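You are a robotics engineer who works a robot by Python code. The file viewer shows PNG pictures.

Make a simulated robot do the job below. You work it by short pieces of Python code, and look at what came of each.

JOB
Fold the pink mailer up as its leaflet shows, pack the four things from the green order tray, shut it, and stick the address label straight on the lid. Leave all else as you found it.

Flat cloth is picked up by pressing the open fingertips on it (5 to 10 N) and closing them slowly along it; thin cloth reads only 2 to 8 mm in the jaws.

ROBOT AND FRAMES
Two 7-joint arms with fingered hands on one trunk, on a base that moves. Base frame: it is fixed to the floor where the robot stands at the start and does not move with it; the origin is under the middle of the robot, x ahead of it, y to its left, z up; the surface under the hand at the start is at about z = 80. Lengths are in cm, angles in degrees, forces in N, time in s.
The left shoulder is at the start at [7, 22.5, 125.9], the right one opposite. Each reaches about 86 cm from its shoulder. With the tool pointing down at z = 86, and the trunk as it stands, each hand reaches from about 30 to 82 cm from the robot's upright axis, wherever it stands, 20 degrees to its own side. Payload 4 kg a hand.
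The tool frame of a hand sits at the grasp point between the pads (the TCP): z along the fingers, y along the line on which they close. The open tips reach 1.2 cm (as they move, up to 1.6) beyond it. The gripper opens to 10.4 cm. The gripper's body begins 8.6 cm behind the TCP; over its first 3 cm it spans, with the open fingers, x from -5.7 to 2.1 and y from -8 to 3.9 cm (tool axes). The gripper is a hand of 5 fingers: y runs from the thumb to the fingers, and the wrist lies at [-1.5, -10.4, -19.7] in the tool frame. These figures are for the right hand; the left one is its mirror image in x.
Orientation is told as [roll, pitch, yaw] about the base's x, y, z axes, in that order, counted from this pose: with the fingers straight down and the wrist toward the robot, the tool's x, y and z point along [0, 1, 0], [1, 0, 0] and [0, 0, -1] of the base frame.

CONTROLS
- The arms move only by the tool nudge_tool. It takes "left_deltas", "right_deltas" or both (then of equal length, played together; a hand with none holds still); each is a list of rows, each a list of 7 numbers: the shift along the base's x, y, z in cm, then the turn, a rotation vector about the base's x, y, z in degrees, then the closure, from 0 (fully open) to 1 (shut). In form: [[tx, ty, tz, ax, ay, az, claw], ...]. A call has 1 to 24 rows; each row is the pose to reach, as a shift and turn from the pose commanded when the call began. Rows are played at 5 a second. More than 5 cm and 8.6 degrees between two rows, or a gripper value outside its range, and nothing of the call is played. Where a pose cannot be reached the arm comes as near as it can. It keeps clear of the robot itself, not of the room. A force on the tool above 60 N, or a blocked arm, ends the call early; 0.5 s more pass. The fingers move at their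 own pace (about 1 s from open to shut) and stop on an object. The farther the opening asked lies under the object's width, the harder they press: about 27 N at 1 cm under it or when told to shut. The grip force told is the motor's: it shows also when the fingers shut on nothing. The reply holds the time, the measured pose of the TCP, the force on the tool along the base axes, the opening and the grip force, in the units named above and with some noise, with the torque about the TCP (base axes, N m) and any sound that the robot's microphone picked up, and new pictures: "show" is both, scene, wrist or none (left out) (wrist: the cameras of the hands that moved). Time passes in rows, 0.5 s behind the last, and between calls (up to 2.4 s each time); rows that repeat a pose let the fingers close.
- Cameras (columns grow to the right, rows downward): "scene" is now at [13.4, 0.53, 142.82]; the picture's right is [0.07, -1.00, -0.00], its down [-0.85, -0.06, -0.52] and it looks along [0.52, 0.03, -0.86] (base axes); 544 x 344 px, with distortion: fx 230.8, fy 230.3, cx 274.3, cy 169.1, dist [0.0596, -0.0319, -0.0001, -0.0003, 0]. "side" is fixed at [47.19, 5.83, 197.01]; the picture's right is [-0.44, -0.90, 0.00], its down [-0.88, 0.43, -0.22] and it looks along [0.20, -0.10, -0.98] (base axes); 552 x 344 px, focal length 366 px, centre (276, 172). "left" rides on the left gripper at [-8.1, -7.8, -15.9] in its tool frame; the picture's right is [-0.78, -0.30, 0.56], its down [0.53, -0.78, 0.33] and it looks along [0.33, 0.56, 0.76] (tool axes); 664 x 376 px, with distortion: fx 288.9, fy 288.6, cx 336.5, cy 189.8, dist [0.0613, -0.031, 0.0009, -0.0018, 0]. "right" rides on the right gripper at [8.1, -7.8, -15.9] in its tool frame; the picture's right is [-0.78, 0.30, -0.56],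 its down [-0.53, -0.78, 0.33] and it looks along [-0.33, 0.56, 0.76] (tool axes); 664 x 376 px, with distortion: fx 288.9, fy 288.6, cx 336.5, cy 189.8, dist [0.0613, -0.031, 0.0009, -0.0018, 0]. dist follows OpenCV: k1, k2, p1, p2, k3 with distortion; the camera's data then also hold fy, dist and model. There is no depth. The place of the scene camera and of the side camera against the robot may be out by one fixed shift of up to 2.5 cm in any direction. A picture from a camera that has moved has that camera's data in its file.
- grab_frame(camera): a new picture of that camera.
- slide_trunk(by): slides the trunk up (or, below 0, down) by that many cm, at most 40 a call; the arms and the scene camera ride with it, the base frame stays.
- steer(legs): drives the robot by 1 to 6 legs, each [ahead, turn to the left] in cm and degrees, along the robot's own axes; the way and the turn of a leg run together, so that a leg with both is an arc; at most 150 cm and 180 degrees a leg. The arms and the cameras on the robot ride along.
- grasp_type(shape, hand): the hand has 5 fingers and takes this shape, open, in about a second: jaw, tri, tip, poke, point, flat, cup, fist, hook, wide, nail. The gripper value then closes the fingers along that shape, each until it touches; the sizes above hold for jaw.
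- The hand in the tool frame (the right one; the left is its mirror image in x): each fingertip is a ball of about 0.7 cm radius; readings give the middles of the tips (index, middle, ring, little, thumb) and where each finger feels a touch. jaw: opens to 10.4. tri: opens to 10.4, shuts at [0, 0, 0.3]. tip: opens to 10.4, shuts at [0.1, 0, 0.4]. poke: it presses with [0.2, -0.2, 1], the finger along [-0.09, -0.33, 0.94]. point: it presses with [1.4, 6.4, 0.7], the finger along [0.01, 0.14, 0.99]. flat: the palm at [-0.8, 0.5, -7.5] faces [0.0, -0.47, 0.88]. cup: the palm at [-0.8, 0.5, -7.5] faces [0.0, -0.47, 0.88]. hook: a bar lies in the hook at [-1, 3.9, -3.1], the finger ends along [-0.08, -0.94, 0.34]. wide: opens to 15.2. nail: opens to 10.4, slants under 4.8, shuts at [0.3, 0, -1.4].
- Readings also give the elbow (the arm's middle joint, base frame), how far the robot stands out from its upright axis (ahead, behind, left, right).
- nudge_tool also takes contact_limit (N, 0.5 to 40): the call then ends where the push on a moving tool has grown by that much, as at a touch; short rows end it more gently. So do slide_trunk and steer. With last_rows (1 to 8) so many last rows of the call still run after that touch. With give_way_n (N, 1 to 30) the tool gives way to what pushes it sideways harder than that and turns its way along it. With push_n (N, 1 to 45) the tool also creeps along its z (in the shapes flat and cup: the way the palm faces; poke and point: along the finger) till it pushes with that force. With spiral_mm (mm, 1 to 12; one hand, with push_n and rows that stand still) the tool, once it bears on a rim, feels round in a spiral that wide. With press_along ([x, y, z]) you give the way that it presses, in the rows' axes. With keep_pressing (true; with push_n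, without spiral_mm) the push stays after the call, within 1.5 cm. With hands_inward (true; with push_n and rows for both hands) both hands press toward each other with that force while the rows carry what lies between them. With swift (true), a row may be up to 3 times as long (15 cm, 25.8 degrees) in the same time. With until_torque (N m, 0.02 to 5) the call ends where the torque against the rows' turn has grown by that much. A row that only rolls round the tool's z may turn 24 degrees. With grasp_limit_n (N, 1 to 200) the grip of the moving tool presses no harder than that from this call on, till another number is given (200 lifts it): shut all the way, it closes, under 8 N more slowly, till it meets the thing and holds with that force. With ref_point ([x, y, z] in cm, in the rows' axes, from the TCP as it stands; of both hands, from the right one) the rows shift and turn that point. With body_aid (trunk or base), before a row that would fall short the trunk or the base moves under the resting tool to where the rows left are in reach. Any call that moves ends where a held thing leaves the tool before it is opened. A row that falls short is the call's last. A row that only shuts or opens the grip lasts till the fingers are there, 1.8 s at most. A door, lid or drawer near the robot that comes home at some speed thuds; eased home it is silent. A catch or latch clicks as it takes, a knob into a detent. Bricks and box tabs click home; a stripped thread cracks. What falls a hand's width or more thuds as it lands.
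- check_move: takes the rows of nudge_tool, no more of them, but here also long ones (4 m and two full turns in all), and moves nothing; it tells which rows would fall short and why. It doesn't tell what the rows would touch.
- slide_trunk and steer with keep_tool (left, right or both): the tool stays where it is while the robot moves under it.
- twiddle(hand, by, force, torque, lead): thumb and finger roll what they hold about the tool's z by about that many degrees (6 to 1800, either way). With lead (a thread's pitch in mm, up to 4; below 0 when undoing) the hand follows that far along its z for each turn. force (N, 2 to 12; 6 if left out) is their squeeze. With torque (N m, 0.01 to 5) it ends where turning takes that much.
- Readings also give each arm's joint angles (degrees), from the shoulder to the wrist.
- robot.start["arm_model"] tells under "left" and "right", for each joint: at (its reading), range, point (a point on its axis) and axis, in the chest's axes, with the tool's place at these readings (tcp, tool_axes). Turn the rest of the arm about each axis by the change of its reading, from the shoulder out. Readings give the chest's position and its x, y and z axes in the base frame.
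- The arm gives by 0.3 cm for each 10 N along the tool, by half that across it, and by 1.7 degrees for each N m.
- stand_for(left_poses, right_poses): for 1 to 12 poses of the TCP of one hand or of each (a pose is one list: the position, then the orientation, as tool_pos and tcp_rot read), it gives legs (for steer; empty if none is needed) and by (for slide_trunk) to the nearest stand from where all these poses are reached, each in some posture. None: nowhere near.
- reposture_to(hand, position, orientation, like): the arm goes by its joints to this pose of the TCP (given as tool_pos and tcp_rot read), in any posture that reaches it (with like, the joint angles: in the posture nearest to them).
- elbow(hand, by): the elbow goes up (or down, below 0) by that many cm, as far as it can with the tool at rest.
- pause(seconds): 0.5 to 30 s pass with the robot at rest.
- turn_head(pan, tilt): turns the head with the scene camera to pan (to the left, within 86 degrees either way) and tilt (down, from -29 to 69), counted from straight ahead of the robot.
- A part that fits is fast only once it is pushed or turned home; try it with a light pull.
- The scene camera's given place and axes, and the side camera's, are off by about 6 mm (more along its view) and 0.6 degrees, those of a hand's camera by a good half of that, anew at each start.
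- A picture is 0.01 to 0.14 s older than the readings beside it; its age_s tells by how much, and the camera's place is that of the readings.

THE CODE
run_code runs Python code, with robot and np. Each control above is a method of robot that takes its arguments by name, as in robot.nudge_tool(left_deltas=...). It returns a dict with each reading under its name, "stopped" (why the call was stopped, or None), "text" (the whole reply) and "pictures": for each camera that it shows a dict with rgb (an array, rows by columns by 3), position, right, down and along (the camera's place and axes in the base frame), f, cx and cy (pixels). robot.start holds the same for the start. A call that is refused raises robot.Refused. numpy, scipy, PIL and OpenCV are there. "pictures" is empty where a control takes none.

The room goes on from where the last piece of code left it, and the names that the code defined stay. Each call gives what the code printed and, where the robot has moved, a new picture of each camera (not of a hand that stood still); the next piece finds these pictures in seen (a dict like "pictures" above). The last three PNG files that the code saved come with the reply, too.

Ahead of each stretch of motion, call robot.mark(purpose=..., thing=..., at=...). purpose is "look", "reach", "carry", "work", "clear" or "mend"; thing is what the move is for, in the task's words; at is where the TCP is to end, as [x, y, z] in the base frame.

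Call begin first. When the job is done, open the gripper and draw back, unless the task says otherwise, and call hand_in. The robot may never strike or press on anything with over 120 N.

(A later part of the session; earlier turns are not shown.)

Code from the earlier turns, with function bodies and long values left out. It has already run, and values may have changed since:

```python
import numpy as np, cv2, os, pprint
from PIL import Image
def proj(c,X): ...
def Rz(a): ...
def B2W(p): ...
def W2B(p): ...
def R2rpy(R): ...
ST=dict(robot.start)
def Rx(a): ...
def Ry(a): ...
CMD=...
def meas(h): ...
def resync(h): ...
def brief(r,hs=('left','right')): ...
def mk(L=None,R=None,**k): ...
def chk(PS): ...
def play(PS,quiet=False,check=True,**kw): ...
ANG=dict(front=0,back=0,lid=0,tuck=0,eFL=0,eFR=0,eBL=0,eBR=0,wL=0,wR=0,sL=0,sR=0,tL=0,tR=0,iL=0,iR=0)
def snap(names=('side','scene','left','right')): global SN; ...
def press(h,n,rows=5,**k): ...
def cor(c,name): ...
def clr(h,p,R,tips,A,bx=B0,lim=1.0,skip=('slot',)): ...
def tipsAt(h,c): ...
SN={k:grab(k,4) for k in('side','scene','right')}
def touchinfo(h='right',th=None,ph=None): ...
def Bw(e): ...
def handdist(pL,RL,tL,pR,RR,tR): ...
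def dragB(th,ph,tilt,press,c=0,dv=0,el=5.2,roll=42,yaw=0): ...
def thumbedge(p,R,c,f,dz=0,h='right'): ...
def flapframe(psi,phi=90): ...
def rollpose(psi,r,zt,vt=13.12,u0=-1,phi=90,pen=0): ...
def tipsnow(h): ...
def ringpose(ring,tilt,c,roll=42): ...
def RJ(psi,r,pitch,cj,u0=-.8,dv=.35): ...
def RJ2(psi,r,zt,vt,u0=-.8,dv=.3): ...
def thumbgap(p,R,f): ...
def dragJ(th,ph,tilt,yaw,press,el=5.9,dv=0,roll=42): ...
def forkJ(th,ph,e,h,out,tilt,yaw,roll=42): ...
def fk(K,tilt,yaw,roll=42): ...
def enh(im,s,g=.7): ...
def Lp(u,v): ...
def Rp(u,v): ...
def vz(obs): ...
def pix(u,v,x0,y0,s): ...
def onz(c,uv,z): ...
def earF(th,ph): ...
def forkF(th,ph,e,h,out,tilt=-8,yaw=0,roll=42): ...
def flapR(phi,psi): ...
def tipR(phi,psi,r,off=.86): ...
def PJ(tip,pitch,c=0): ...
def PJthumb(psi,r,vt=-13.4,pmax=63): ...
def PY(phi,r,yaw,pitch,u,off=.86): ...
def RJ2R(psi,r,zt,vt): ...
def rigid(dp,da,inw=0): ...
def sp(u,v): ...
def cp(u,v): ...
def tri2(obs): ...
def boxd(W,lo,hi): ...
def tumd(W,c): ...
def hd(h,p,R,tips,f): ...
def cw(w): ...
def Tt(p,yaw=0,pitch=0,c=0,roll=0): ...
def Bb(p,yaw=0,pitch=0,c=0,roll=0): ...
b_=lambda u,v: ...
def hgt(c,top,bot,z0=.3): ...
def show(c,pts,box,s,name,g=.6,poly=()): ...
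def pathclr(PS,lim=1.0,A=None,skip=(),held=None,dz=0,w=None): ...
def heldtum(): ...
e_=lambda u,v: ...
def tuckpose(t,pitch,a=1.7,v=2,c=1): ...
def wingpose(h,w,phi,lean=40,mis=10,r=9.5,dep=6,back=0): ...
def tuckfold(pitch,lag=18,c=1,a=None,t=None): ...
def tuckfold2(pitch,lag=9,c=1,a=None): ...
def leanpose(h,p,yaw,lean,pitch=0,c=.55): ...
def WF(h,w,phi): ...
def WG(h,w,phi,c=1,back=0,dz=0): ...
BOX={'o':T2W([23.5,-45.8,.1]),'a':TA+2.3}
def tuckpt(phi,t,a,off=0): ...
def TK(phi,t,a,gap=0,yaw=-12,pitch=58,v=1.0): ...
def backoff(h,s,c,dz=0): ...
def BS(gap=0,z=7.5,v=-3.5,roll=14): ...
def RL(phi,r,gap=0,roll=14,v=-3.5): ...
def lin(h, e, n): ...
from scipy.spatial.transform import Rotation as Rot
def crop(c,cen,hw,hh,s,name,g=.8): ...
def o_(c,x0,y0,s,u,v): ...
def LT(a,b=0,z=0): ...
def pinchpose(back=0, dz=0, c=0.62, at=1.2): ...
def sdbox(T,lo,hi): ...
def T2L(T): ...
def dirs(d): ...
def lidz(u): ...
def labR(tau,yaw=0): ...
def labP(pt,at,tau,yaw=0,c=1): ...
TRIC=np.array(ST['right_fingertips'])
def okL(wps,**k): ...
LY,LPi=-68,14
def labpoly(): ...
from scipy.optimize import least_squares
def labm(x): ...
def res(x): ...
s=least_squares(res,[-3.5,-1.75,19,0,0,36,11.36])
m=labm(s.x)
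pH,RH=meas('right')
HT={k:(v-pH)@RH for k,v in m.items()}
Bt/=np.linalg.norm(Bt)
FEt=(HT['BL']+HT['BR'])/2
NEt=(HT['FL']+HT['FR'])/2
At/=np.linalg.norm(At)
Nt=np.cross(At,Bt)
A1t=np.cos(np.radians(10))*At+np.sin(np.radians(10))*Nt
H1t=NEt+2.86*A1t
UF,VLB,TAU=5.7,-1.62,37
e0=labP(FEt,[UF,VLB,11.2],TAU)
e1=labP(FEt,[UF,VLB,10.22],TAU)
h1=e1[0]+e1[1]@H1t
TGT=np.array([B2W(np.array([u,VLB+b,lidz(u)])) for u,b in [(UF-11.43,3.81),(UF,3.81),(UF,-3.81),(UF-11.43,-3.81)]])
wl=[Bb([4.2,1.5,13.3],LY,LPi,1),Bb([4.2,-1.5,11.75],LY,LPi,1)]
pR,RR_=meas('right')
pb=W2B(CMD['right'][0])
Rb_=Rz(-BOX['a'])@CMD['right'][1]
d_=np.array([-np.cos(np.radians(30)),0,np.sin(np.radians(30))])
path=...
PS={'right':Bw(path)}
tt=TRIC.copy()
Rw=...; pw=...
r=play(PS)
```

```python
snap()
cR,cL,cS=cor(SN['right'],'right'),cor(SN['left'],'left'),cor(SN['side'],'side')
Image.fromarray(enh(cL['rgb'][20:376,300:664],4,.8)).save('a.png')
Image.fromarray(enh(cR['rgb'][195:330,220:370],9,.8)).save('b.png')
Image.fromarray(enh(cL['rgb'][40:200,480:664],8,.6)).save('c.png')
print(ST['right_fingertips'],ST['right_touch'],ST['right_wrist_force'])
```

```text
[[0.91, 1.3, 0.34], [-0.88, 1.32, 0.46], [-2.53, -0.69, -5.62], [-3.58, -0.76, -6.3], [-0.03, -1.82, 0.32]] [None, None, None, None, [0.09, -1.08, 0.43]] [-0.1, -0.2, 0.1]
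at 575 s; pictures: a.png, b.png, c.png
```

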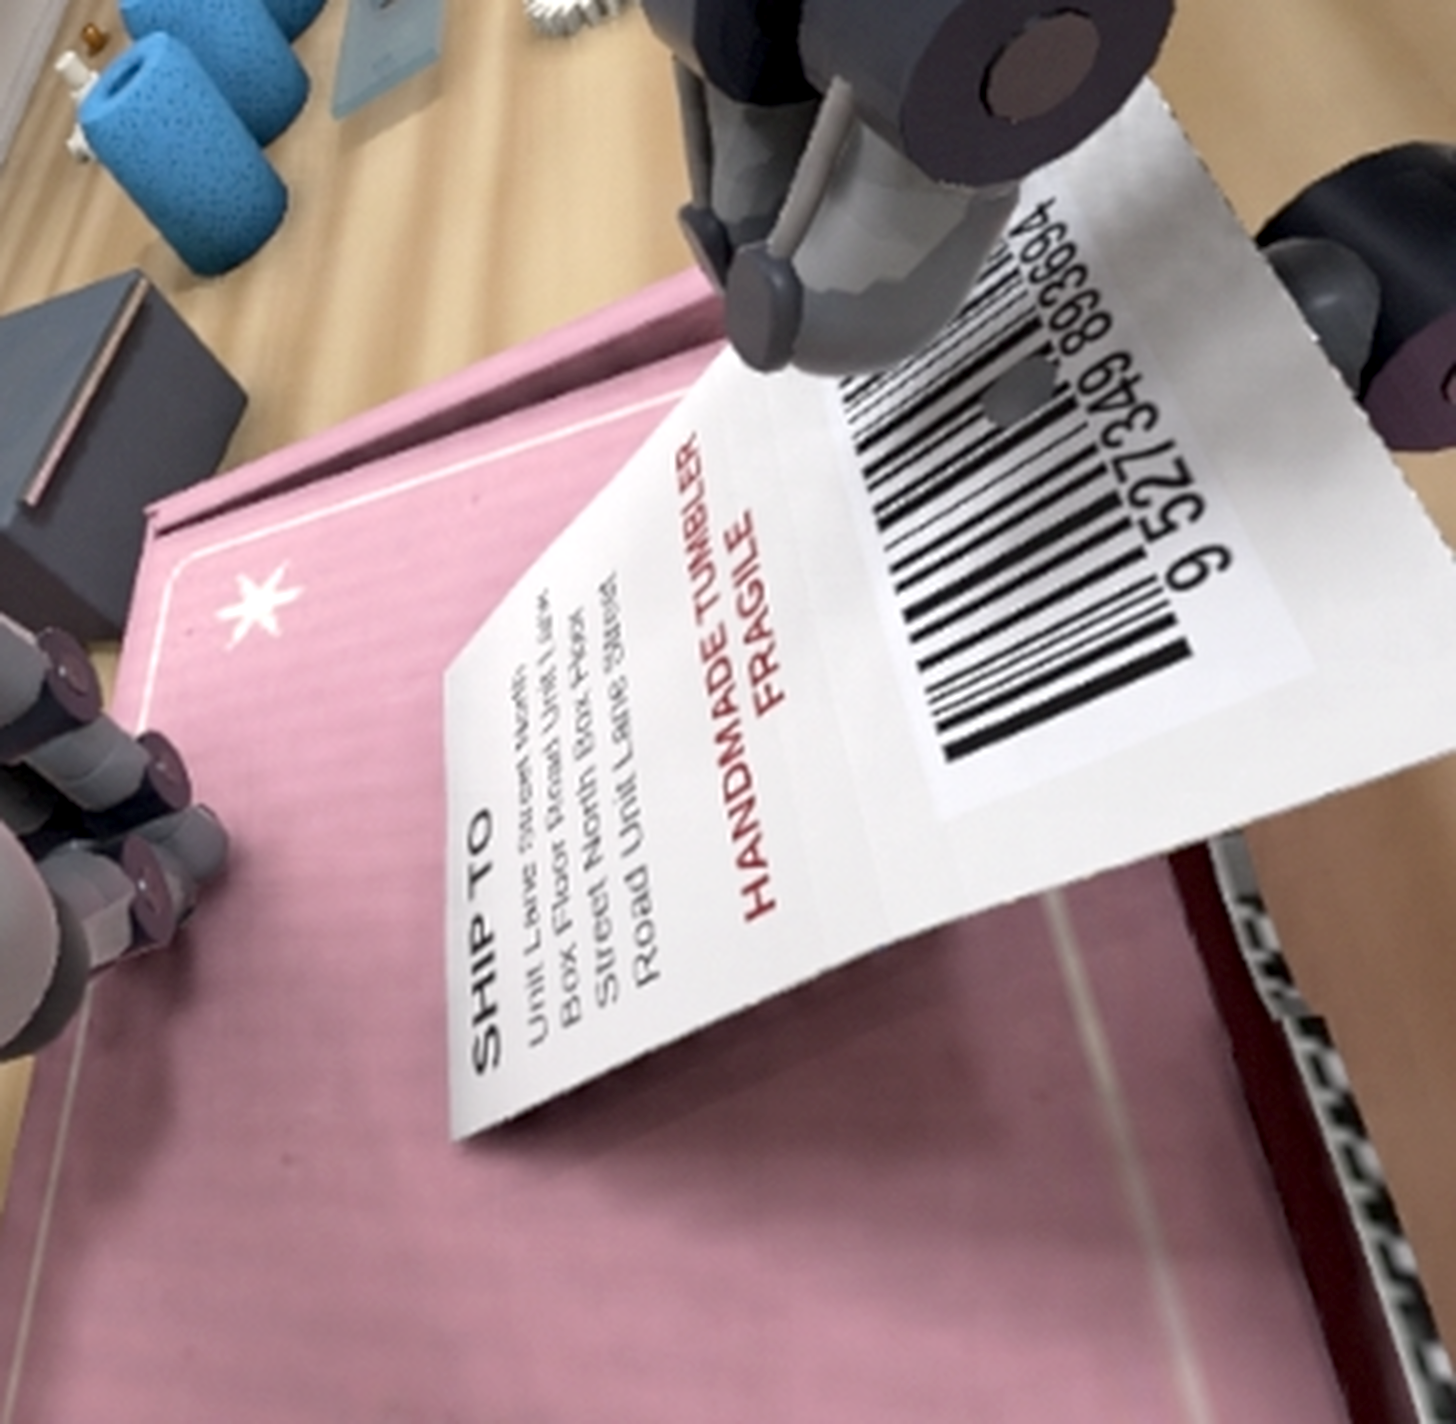

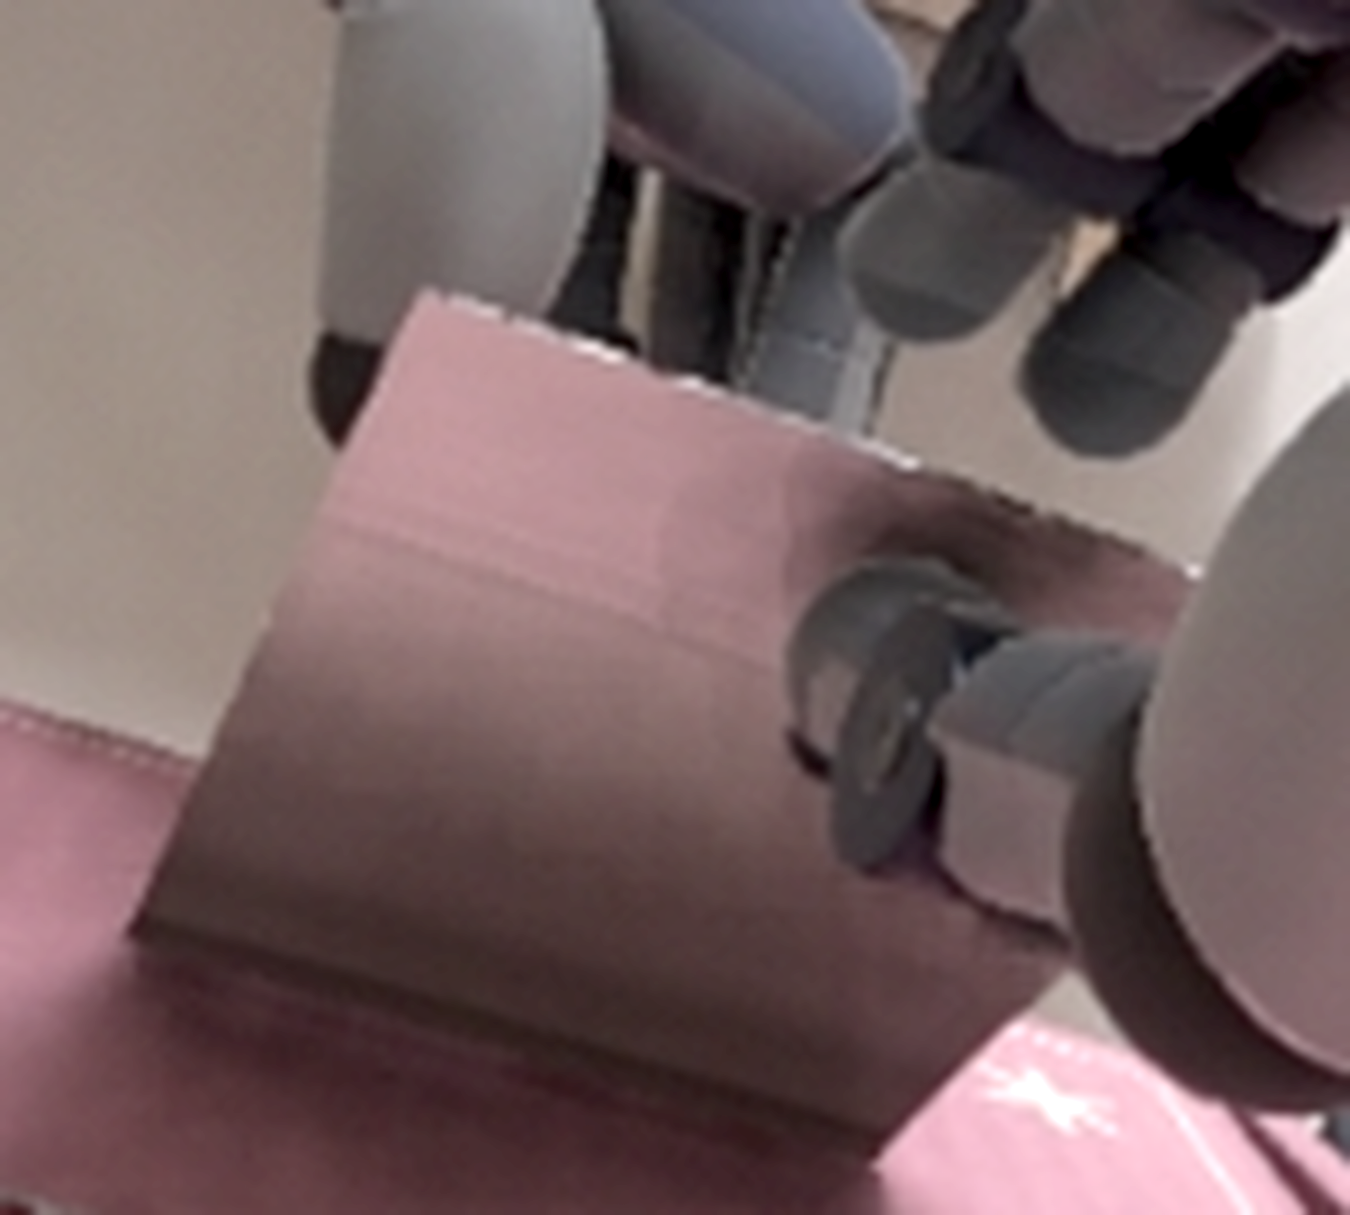

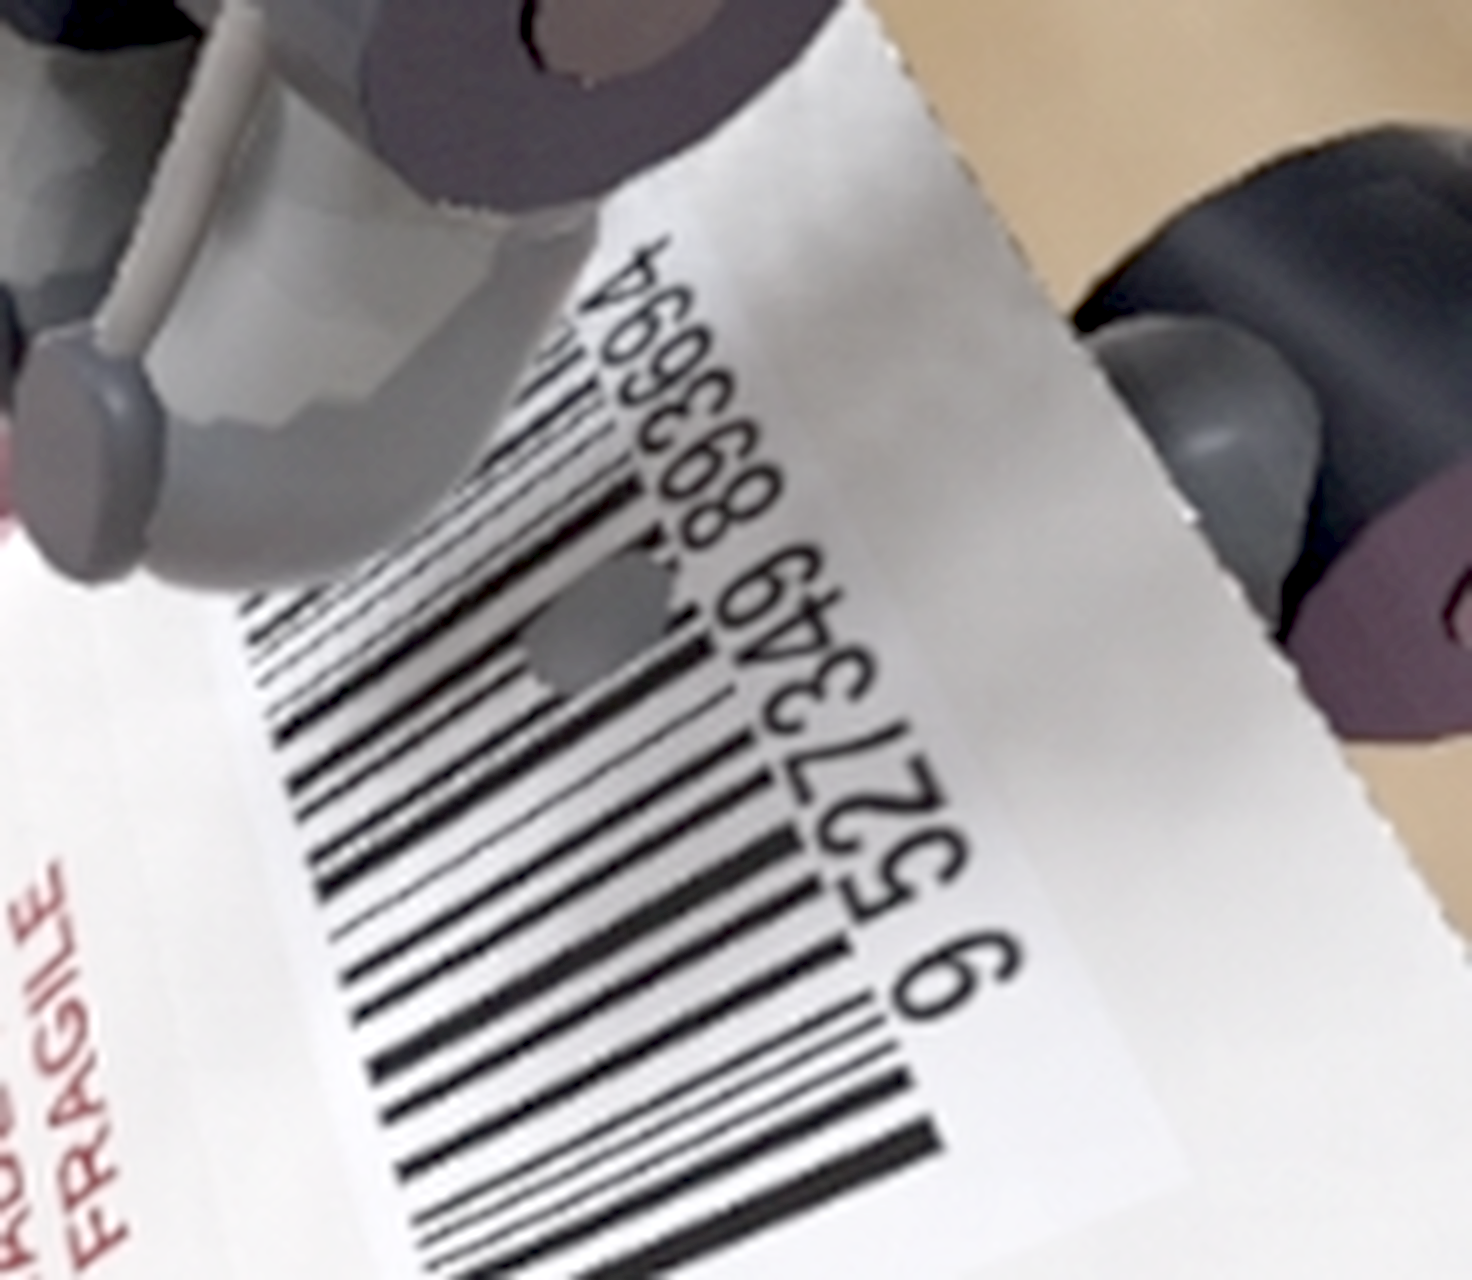

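```python
def labm2(x):
    Rr=Rz(x[3])@Rx(x[4]);o=x[:3]
    h=Ry(x[5])@np.array([2.86,0,0]);f=h+Ry(x[6])@np.array([x[7],0,0]);b=np.array([0,3.81,0])
    return {k:B2W(o+Rr@v) for k,v in dict(FL=b,FR=-b,HL=h+b,HR=h-b,BL=f+b,BR=f-b).items()}
def fitlab(pts,lns,x0):
    def res(x):
        m=labm2(x);e=[]
        for c,k,uv,w in pts: e+=list((proj(c,m[k])[0]-uv)*w)
        for c,a,b,uv,w in lns:
            q=proj(c,np.linspace(m[a],m[b],80));i=min(np.linalg.norm(q-uv,axis=1).argmin(),78);d=q[i+1]-q[i];d/=np.linalg.norm(d);e.append(w*(d[0]*(uv[1]-q[i][1])-d[1]*(uv[0]-q[i][0])))
        e.append((x[7]-8.54)*30);return e
    s=least_squares(res,x0);print(s.x.round(2),np.round(s.fun,1));return s.x
pR_=lambda u,v: pix(u,v,220,195,9);pL_=lambda u,v: pix(u,v,300,20,4);pS_=lambda u,v: pix(u,v,200,160,14)
pts=[(cR,'FL',pR_(428,290),1),(cR,'HL',pR_(322,515),.5),(cR,'BL',pR_(128,937),1),(cR,'BR',pR_(880,1157),1),(cL,'BL',pL_(455,1140),.7),(cL,'BR',pL_(447,668),.7),
     (cS,'FL',pS_(495,997),.6),(cS,'BL',pS_(540,562),.6),(cS,'BR',pS_(897,567),.6)]
lns=[(cR,'FL','FR',pR_(1195,572),1),(cL,'FL','FR',pL_(1152,82),.5),(cL,'FL','FR',pL_(1456,560),.5),(cL,'FL','HL',pL_(1456,752),.5),(cL,'FL','HL',pL_(1150,852),.5)]
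xl=fitlab(pts,lns,[-9.5,-2,16,0,0,27,38,8.54]);ML=labm2(xl)
print({k:W2B(v).round(2) for k,v in ML.items()})
pH,RH=meas('right');print({k:((v-pH)@RH).round(2) for k,v in ML.items()})
for uv,u in (((329,558),0),((1045,392),4.3),((243,760),-4.4),((1026,800),-4.4)): print('side',W2B(onz(cS,pS_(*uv),lidz(u)+.1)).round(2))
for uv,u in (((329,540),0),((1043,366),4.3),((243,738),-4.4),((1026,775),-4.4)): print('side before',W2B(onz(cS,pS_(*uv),lidz(u)+.1)).round(2))
print('L star',W2B(onz(cL,pL_(258,607),lidz(4.3)+.1)).round(2))
for uv,u in (((165,488),4.3),((180,572),0),((983,737),4.3),((1102,943),-4.4)): print('R',W2B(onz(cR,pix(*uv,140,170,5),lidz(u)+.1)).round(2))
```

```text
[-9.72 -2.09 15.95  1.18  0.84 27.85 35.7   8.54] [ 5.   0.7  3.4 -2.6  3.2 -0.5  2.2  0.5  0.1  1.8  0.7  2.3  0.4 -0.5  0.7 -0.5  0.9 -0.3  0.8  0.8  0.6  2.9  3.2  0.1]
{'FL': array([-9.8 ,  1.72, 16.01]), 'FR': array([-9.64, -5.9 , 15.89]), 'HL': array([-7.27,  1.79, 14.67]), 'HR': array([-7.12, -5.82, 14.56]), 'BL': array([-0.34,  2.01,  9.69]), 'BR': array([-0.18, -5.61,  9.57])}
{'FL': array([ 4.21, -1.32,  0.01]), 'FR': array([-3.18, -0.69, -1.72]), 'HL': array([ 3.54, -1.65,  2.77]), 'HR': array([-3.85, -1.02,  1.04]), 'BL': array([ 1.48, -3.78, 10.78]), 'BR': array([-5.91, -3.15,  9.05])}
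side [-0.74  6.75  9.77]
side [ 3.48 -8.14 10.07]
side [-5.04  8.25  9.46]
side [-5.08 -8.16  9.46]
side before [-0.36  6.78  9.77]
side before [ 4.03 -8.07 10.07]
side before [-4.58  8.29  9.46]
side before [-4.55 -8.14  9.46]
L star [ 3.78 -8.33 10.07]
R [ 2.3   8.2  10.07]
R [-1.76  6.67  9.77]
R [ 2.11 -7.68 10.07]
R [-5.81 -7.68  9.46]
at 575 s; pictures: none, as the robot has not moved
```

```python
shift=Rz(BOX['a'])@np.array([-.47,-.04,0]);BOX['o']=BOX['o']+shift;BOX['a']=BOX['a']-.3
RHc=CMD['right'][1];pHc=CMD['right'][0]
# label model in the commanded tool frame (commanded->measured offset is then included)
HT={k:(v-pHc)@RHc for k,v in ML.items()}
Bt=HT['HL']-HT['HR'];Bt/=np.linalg.norm(Bt)
H1t=(HT['HL']+HT['HR'])/2;NEt=(HT['FL']+HT['FR'])/2
At=(H1t-NEt)/2.86;Nt=np.cross(At,Bt)
FEt=H1t+8.54*(np.cos(np.radians(12.4))*At-np.sin(np.radians(12.4))*Nt)
TRIO=np.array(ST['right_fingertips'])
CO=.86
hov=labP(FEt,[UF,VLB,11.3],28,c=CO);print(W2B(pHc).round(2),hov[0].round(2))
def h1pose(z,al,L_): return labP(H1t,[UF-np.sqrt(L_**2-(z-10.17)**2),VLB,z],al,c=CO)
test=[hov,labP(FEt,[UF,VLB,10.17],28,c=CO),h1pose(13.9,32,8.55),h1pose(12,42,8.47),h1pose(11,52,8.42),h1pose(10.2,60,8.45)]
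for e in test:
    pw,Rw,_=Bw([e])[0]
    print(e[0].round(2),np.round(R2rpy(e[1])),clr('right',pw,Rw,TRIO,ANG,bx=BOX,lim=2,skip=('slot','e','i','w','tuck','floor')),[handdist(*Bb(q,LY,LPi,1)[:2],tipsAt('left',1),pw,Rw,TRIO) for q in ([5,0,16.5],[4.2,-1.5,11.3],[1.5,-.5,11.1],[.5,.3,11.0])])
ps=mk(R=Bw(test),v=2,wv=6)['right'];chk({'right':ps})
```

```text
[-8.07 -2.54 16.04] [-2.17 -2.1  18.28]
[-2.17 -2.1  18.28] [ 26. -68. -13.] {} [(np.float64(4.3), 'thumb', 'index'), (np.float64(2.0), 'palm', 'index'), (np.float64(0.0), 'palm', 'index'), (np.float64(-0.4), 'palm', 'index')]
[-2.17 -2.1  17.15] [ 26. -68. -13.] {} [(np.float64(4.6), 'index', 'middle'), (np.float64(2.3), 'palm', 'index'), (np.float64(0.2), 'palm', 'index'), (np.float64(-0.3), 'index', 'index')]
[-3.25 -2.1  15.43] [ 24. -64. -12.] {} [(np.float64(5.6), 'index', 'index'), (np.float64(3.3), 'thumb', 'index'), (np.float64(1.7), 'palm', 'index'), (np.float64(1.0), 'index', 'index')]
[-3.54 -2.1  13.73] [ 20. -54.  -9.] {'lid': (1.8, 'thumb')} [(np.float64(5.9), 'index', 'index'), (np.float64(3.6), 'thumb', 'index'), (np.float64(2.0), 'index', 'middle'), (np.float64(1.3), 'index', 'index')]
[-3.34 -2.1  12.87] [ 18. -44.  -7.] {'lid': (1.1, 'thumb')} [(np.float64(5.4), 'index', 'index'), (np.float64(3.2), 'thumb', 'index'), (np.float64(1.5), 'index', 'middle'), (np.float64(0.9), 'index', 'index')]
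[-3.14 -2.1  12.14] [ 17. -36.  -6.] {'front': (2.0, 'thumb'), 'lid': (0.6, 'thumb')} [(np.float64(5.0), 'index', 'index'), (np.float64(3.0), 'thumb', 'index'), (np.float64(1.2), 'index', 'middle'), (np.float64(0.5), 'index', 'index')]
11 rows: every row is in reach
at 577 s; pictures: scene, side
```

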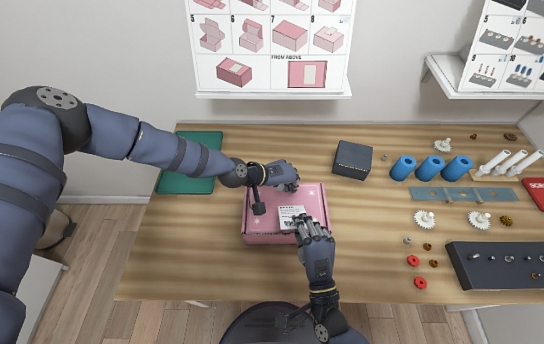

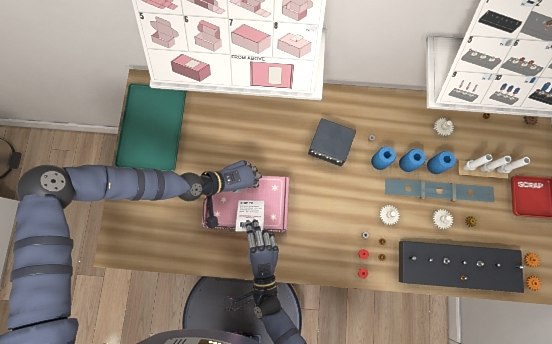

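```python
resync('left')
pb=W2B(pHc);Rb_=Rz(-BOX['a'])@RHc
PRr=mk(R=Bw([(pb+[0.1,0,1.7],Rb_,CO),(pb*.5+hov[0]*.5+[0,0,1.3],hov[1],CO),hov]),v=1.6)['right']
PLl=mk(L=[Bb([5.0,-1.2,13.3],LY,LPi,1),Bb([5.4,0,15.5],LY,LPi,1)],v=1.6)['left']
PLl+=[PLl[-1]]*(len(PRr)-len(PLl));PS={'left':PLl,'right':PRr}
print(min(handdist(a[0],a[1],tipsAt('left',1),b[0],b[1],TRIO) for a,b in zip(PLl,PRr)))
robot.mark(purpose='mend',thing='address label',at=PRr[-1][0].tolist())
r=play(PS);print(ST['right_fingertips'])
snap()
def labpoly():
    p,R,_=CMD['right'];return np.array([p+R@x for x in (NEt+3.81*Bt,H1t+3.81*Bt,FEt+3.81*Bt,FEt-3.81*Bt,H1t-3.81*Bt,NEt-3.81*Bt)])
TGT=np.array([B2W(np.array([u,VLB+b,lidz(u)])) for u,b in [(UF-11.43,3.81),(UF,3.81),(UF,-3.81),(UF-11.43,-3.81)]])
show(cor(SN['side'],'side'),[],np.array([200,160,296,240]),14,'a.png',poly=[labpoly(),TGT],g=1)
show(cor(SN['left'],'left'),[],np.array([290,60,570,340]),5,'b.png',poly=[labpoly(),TGT],g=.9)
show(cor(SN['right'],'right'),[],np.array([200,190,400,360]),7,'c.png',poly=[labpoly(),TGT],g=.8)
```

```text
(np.float64(4.3), 'thumb', 'index')
7 rows: every row is in reach
 > right_touch: [-, -, -, -, [0.04, -0.93, 0.3]]
 > left joints allow a turn about the tool's z of: [170.0, -20.0]
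 > right joints allow a turn about the tool's z of: [40.0, -270.0]
left pos [70.1, 3.86, 95.3] B [ 5.2  0.1 15.2] rot [-0.4, -13.8, -96.7] F [0.6, -0.1, 1.2] w 0.01 g 27.3 q [92, 20, -134, 96, 150, 9, -56]
right pos [62.68, 5.52, 98.63] B [-2.1 -2.  18.5] rot [26.4, -68.0, -43.3] F [0.3, -0.3, -0.6] w 1.53 g 0.1 q [-22, 11, -32, 104, 39, 37, -34]
[[0.91, 1.3, 0.34], [-0.88, 1.32, 0.46], [-2.53, -0.69, -5.62], [-3.7, -0.94, -6.18], [0.01, -1.62, 0.37]]
at 580 s; pictures: scene, right, left, side, a.png, b.png, c.png
```

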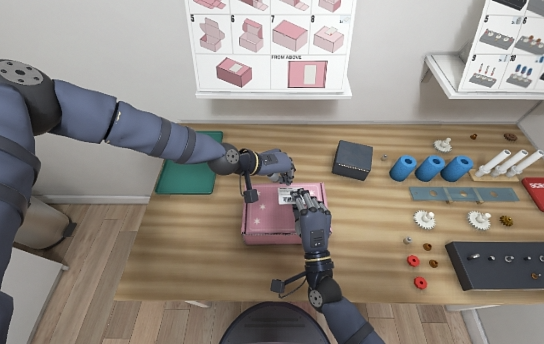

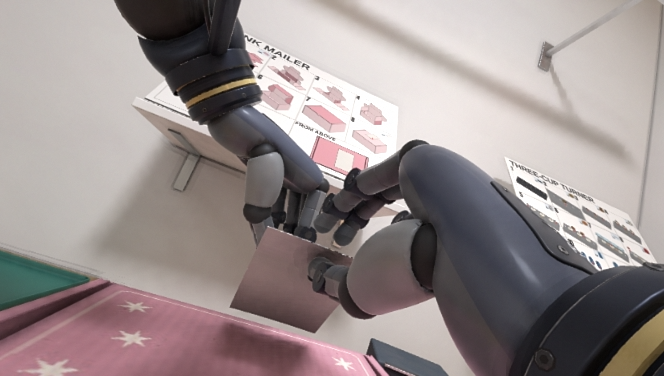

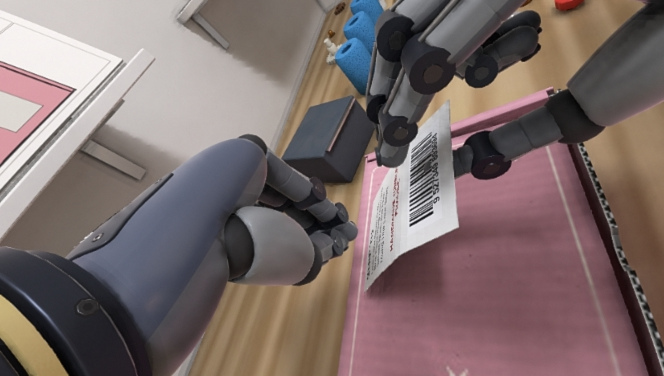

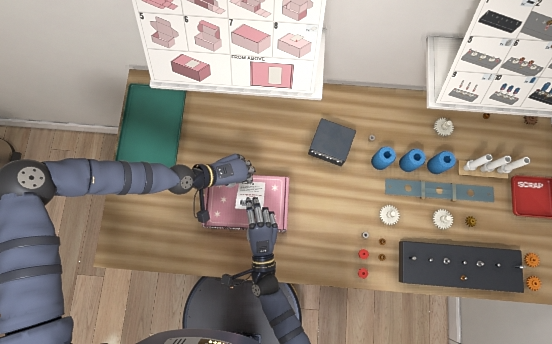

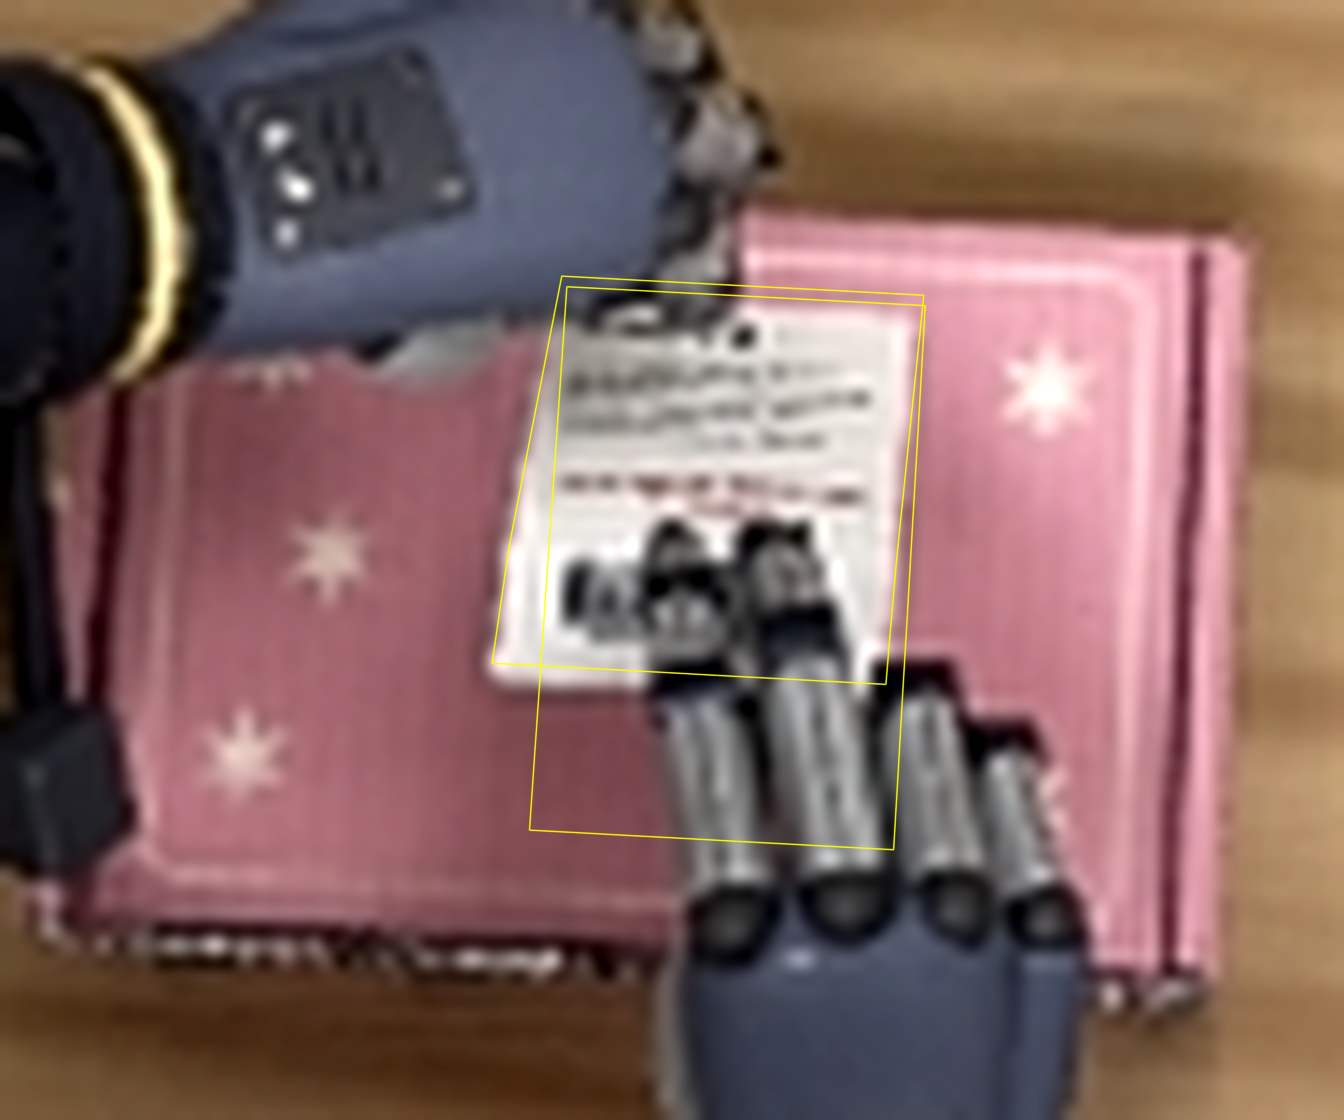

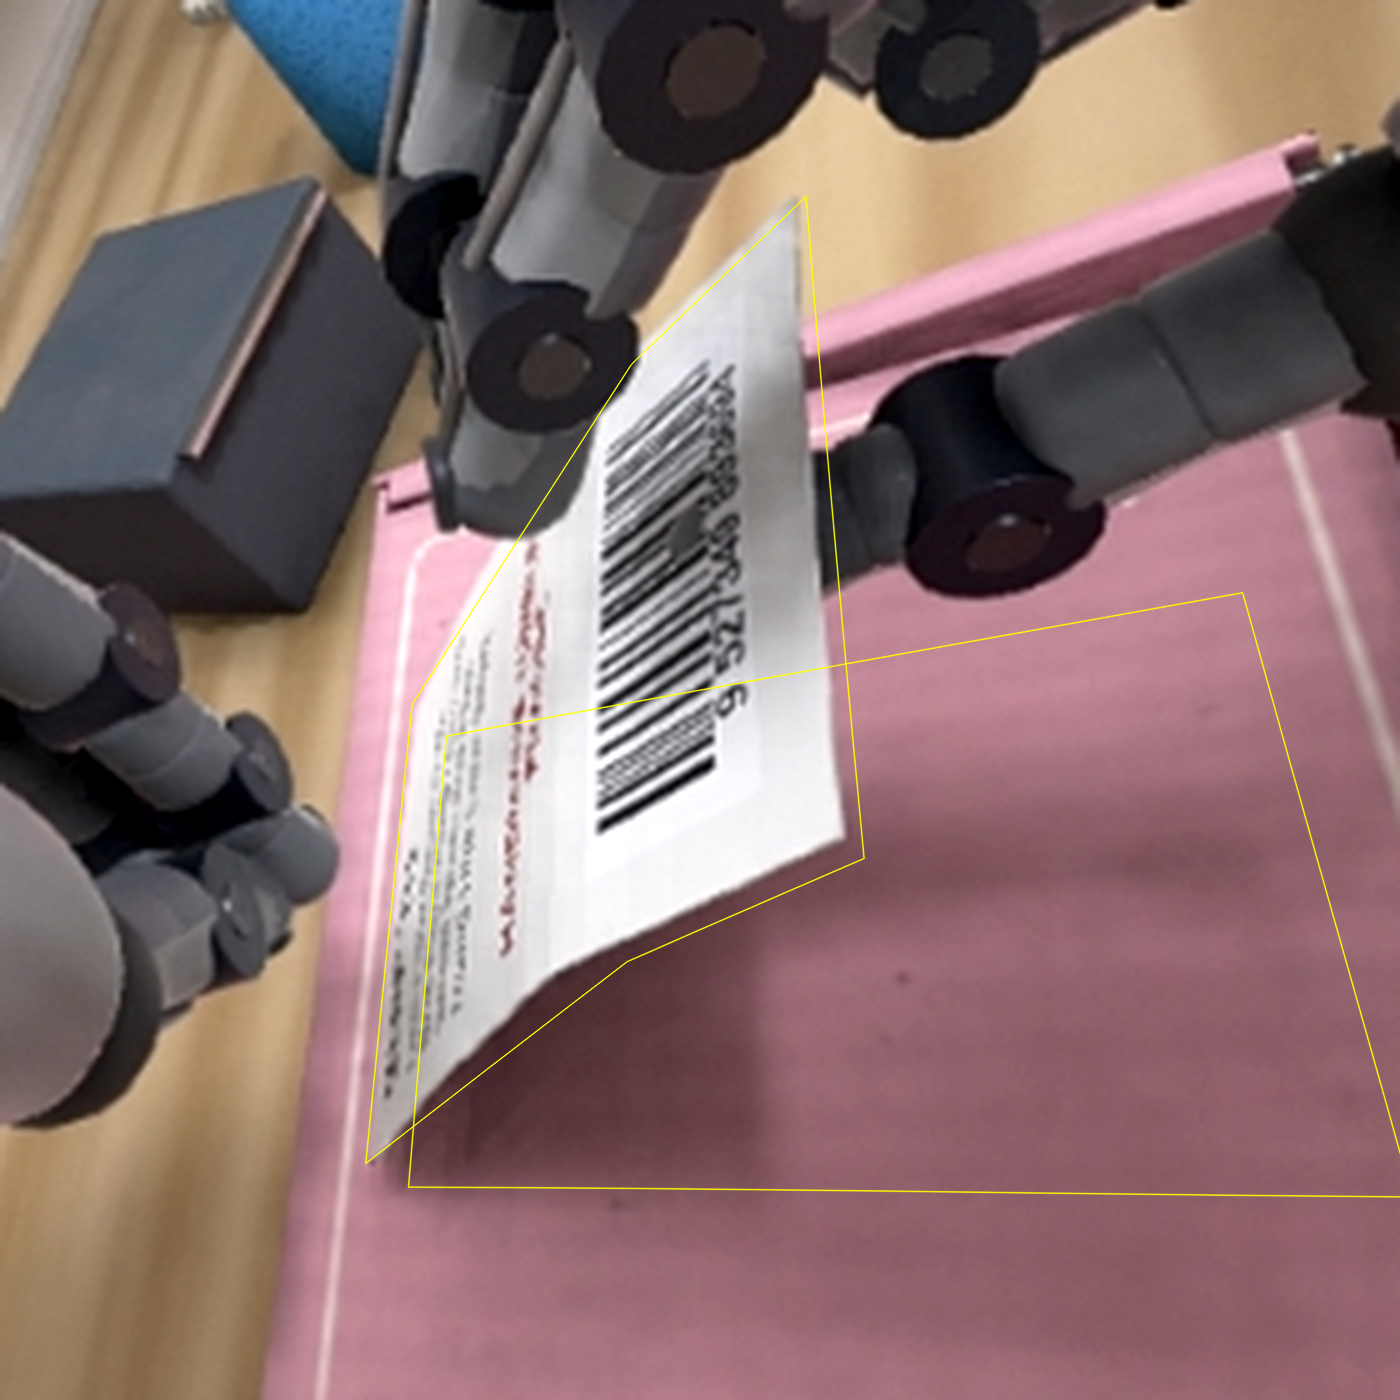

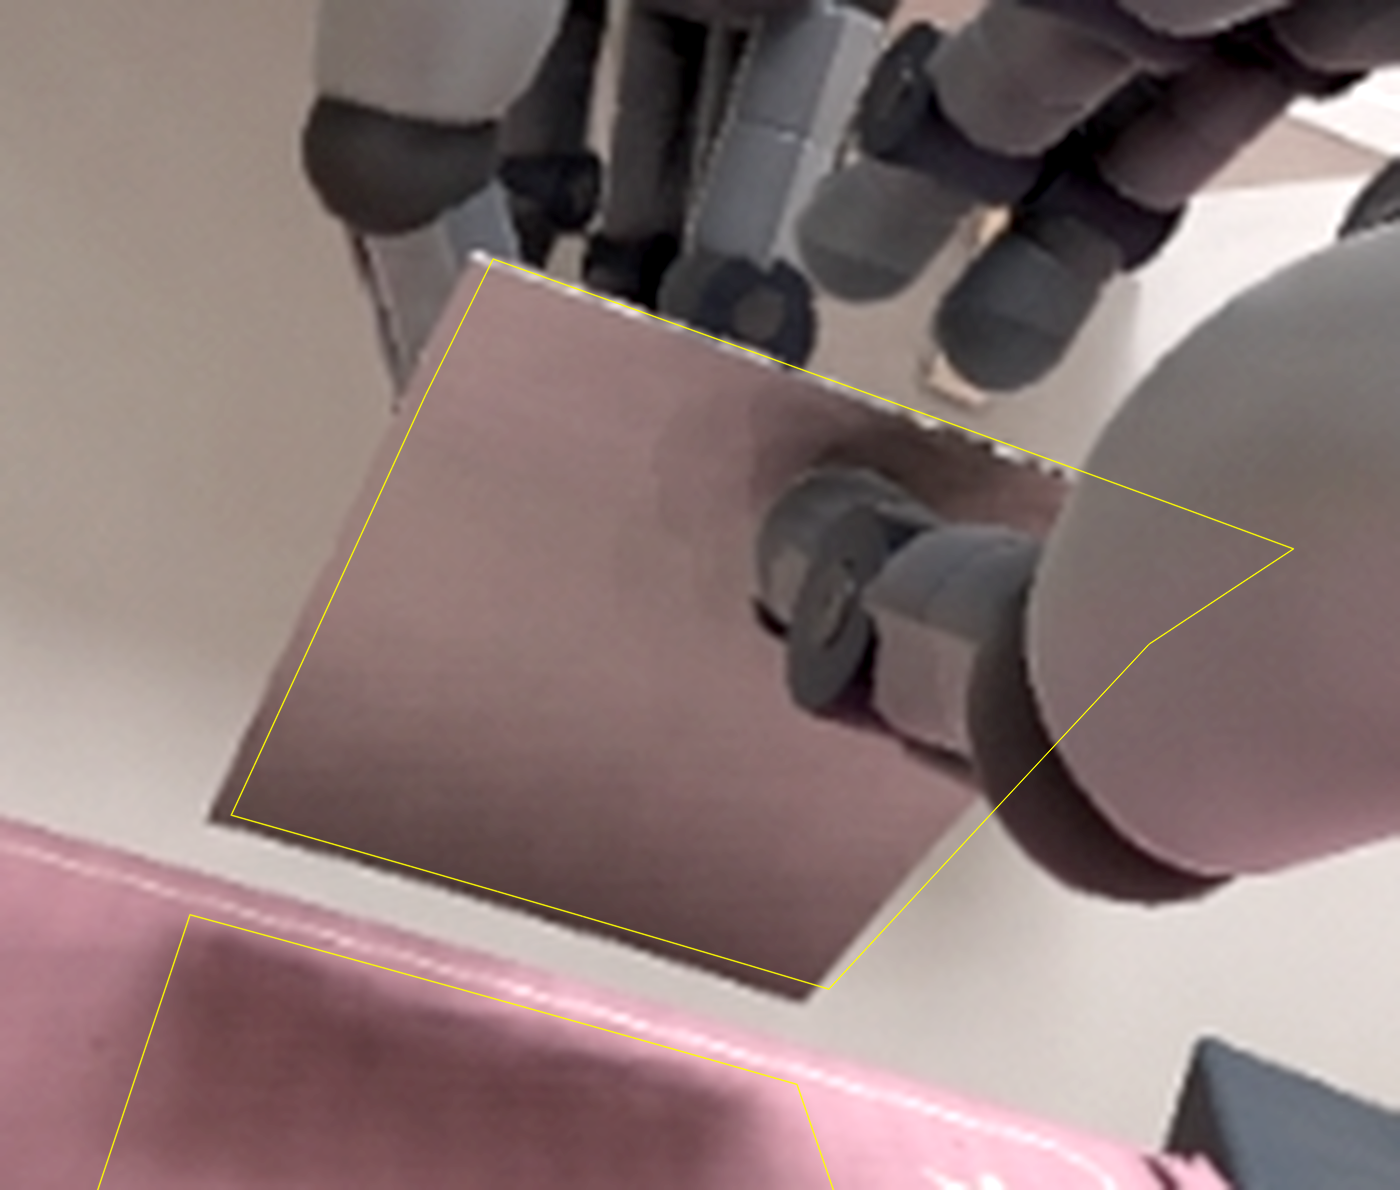

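```python
cR,cL,cS=cor(SN['right'],'right'),cor(SN['left'],'left'),cor(SN['side'],'side')
def labm3(x):
    Rr=Rz(x[3])@Rx(x[4]);o=x[:3];e=np.array([3.81,0,0])
    h=Ry(x[5])@e;g=h+Ry(x[6])@e;f=g+Ry(x[6]+x[7])@e;b=np.array([0,3.81,0])
    return {k:B2W(o+Rr@v) for k,v in dict(FL=b,FR=-b,HL=h+b,HR=h-b,GL=g+b,GR=g-b,BL=f+b,BR=f-b).items()}
def fit3(pts,lns,x0,pri=3):
    def res(x):
        m=labm3(x);e=[]
        for c,k,uv,w in pts: e+=list((proj(c,m[k])[0]-uv)*w)
        for c,a,b,uv,w in lns:
            q=proj(c,np.linspace(m[a],m[b],80));i=min(np.linalg.norm(q-uv,axis=1).argmin(),78);d=q[i+1]-q[i];d/=np.linalg.norm(d);e.append(w*(d[0]*(uv[1]-q[i][1])-d[1]*(uv[0]-q[i][0])))
        e.append((x[7]-pri)*.5);return e
    s=least_squares(res,x0);print(s.x.round(2),np.round(s.fun,1));return s.x
pR_=lambda u,v: pix(u,v,200,190,7);pL_=lambda u,v: pix(u,v,290,60,5)
pts=[(cL,'FL',pL_(845,838),1),(cL,'FR',pL_(797,197),1),(cL,'BL',pL_(368,1163),1),(cL,'BR',pL_(413,705),.7),
     (cR,'FL',pR_(474,255),.6),(cR,'BL',pR_(209,822),.6),(cR,'BR',pR_(803,1001),.6),(cS,'FL',pS_(490,680),.5),(cS,'BR',pS_(917,312),.5)]
lns=[(cR,'FL','FR',pR_(1075,480),.6),(cL,'FL','HL',pL_(620,945),1),(cL,'HL','GL',pL_(490,1030),.7)]
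xl=fit3(pts,lns,[-3.7,-1.6,18,0,0,27,40,3]);ML=labm3(xl)
print({k:W2B(v).round(2) for k,v in ML.items()})
show(cL,[],np.array([290,60,570,340]),5,'b.png',poly=[np.array([ML[k] for k in 'FL HL GL BL BR GR HR FR'.split()])],g=.9)
for uv in ((411,590),(322,1390)): print('back border',W2B(onz(cL,pL_(*uv),lidz(6.6)+.1)).round(2))
for uv in ((1290,440),(1395,770)): print('front border',W2B(onz(cL,pL_(*uv),lidz(-6.6)+.1)).round(2))
```

```text
[-3.22 -1.72 18.18  0.16  1.02 26.78 42.15  3.1 ] [ 0.3  1.1 -0.2  0.3 -0.   0.8  0.6  0.8  2.9  0.   1.4 -0.4  1.5  0.1  0.3 -0.8  0.2 -0.6  0.6 -0.1  0.2  0.1]
{'FL': array([-3.23,  2.08, 18.24]), 'FR': array([-3.21, -5.53, 18.11]), 'HL': array([ 0.17,  2.12, 16.53]), 'HR': array([ 0.19, -5.49, 16.39]), 'GL': array([ 2.99,  2.18, 13.97]), 'GR': array([ 3.01, -5.44, 13.84]), 'BL': array([ 5.67,  2.23, 11.27]), 'BR': array([ 5.7 , -5.38, 11.13])}
back border [ 6.73 -8.89 10.23]
back border [ 6.79  4.89 10.23]
front border [-6.67 -7.73  9.31]
front border [-6.67 -2.61  9.31]
at 580 s; pictures: b.png
```

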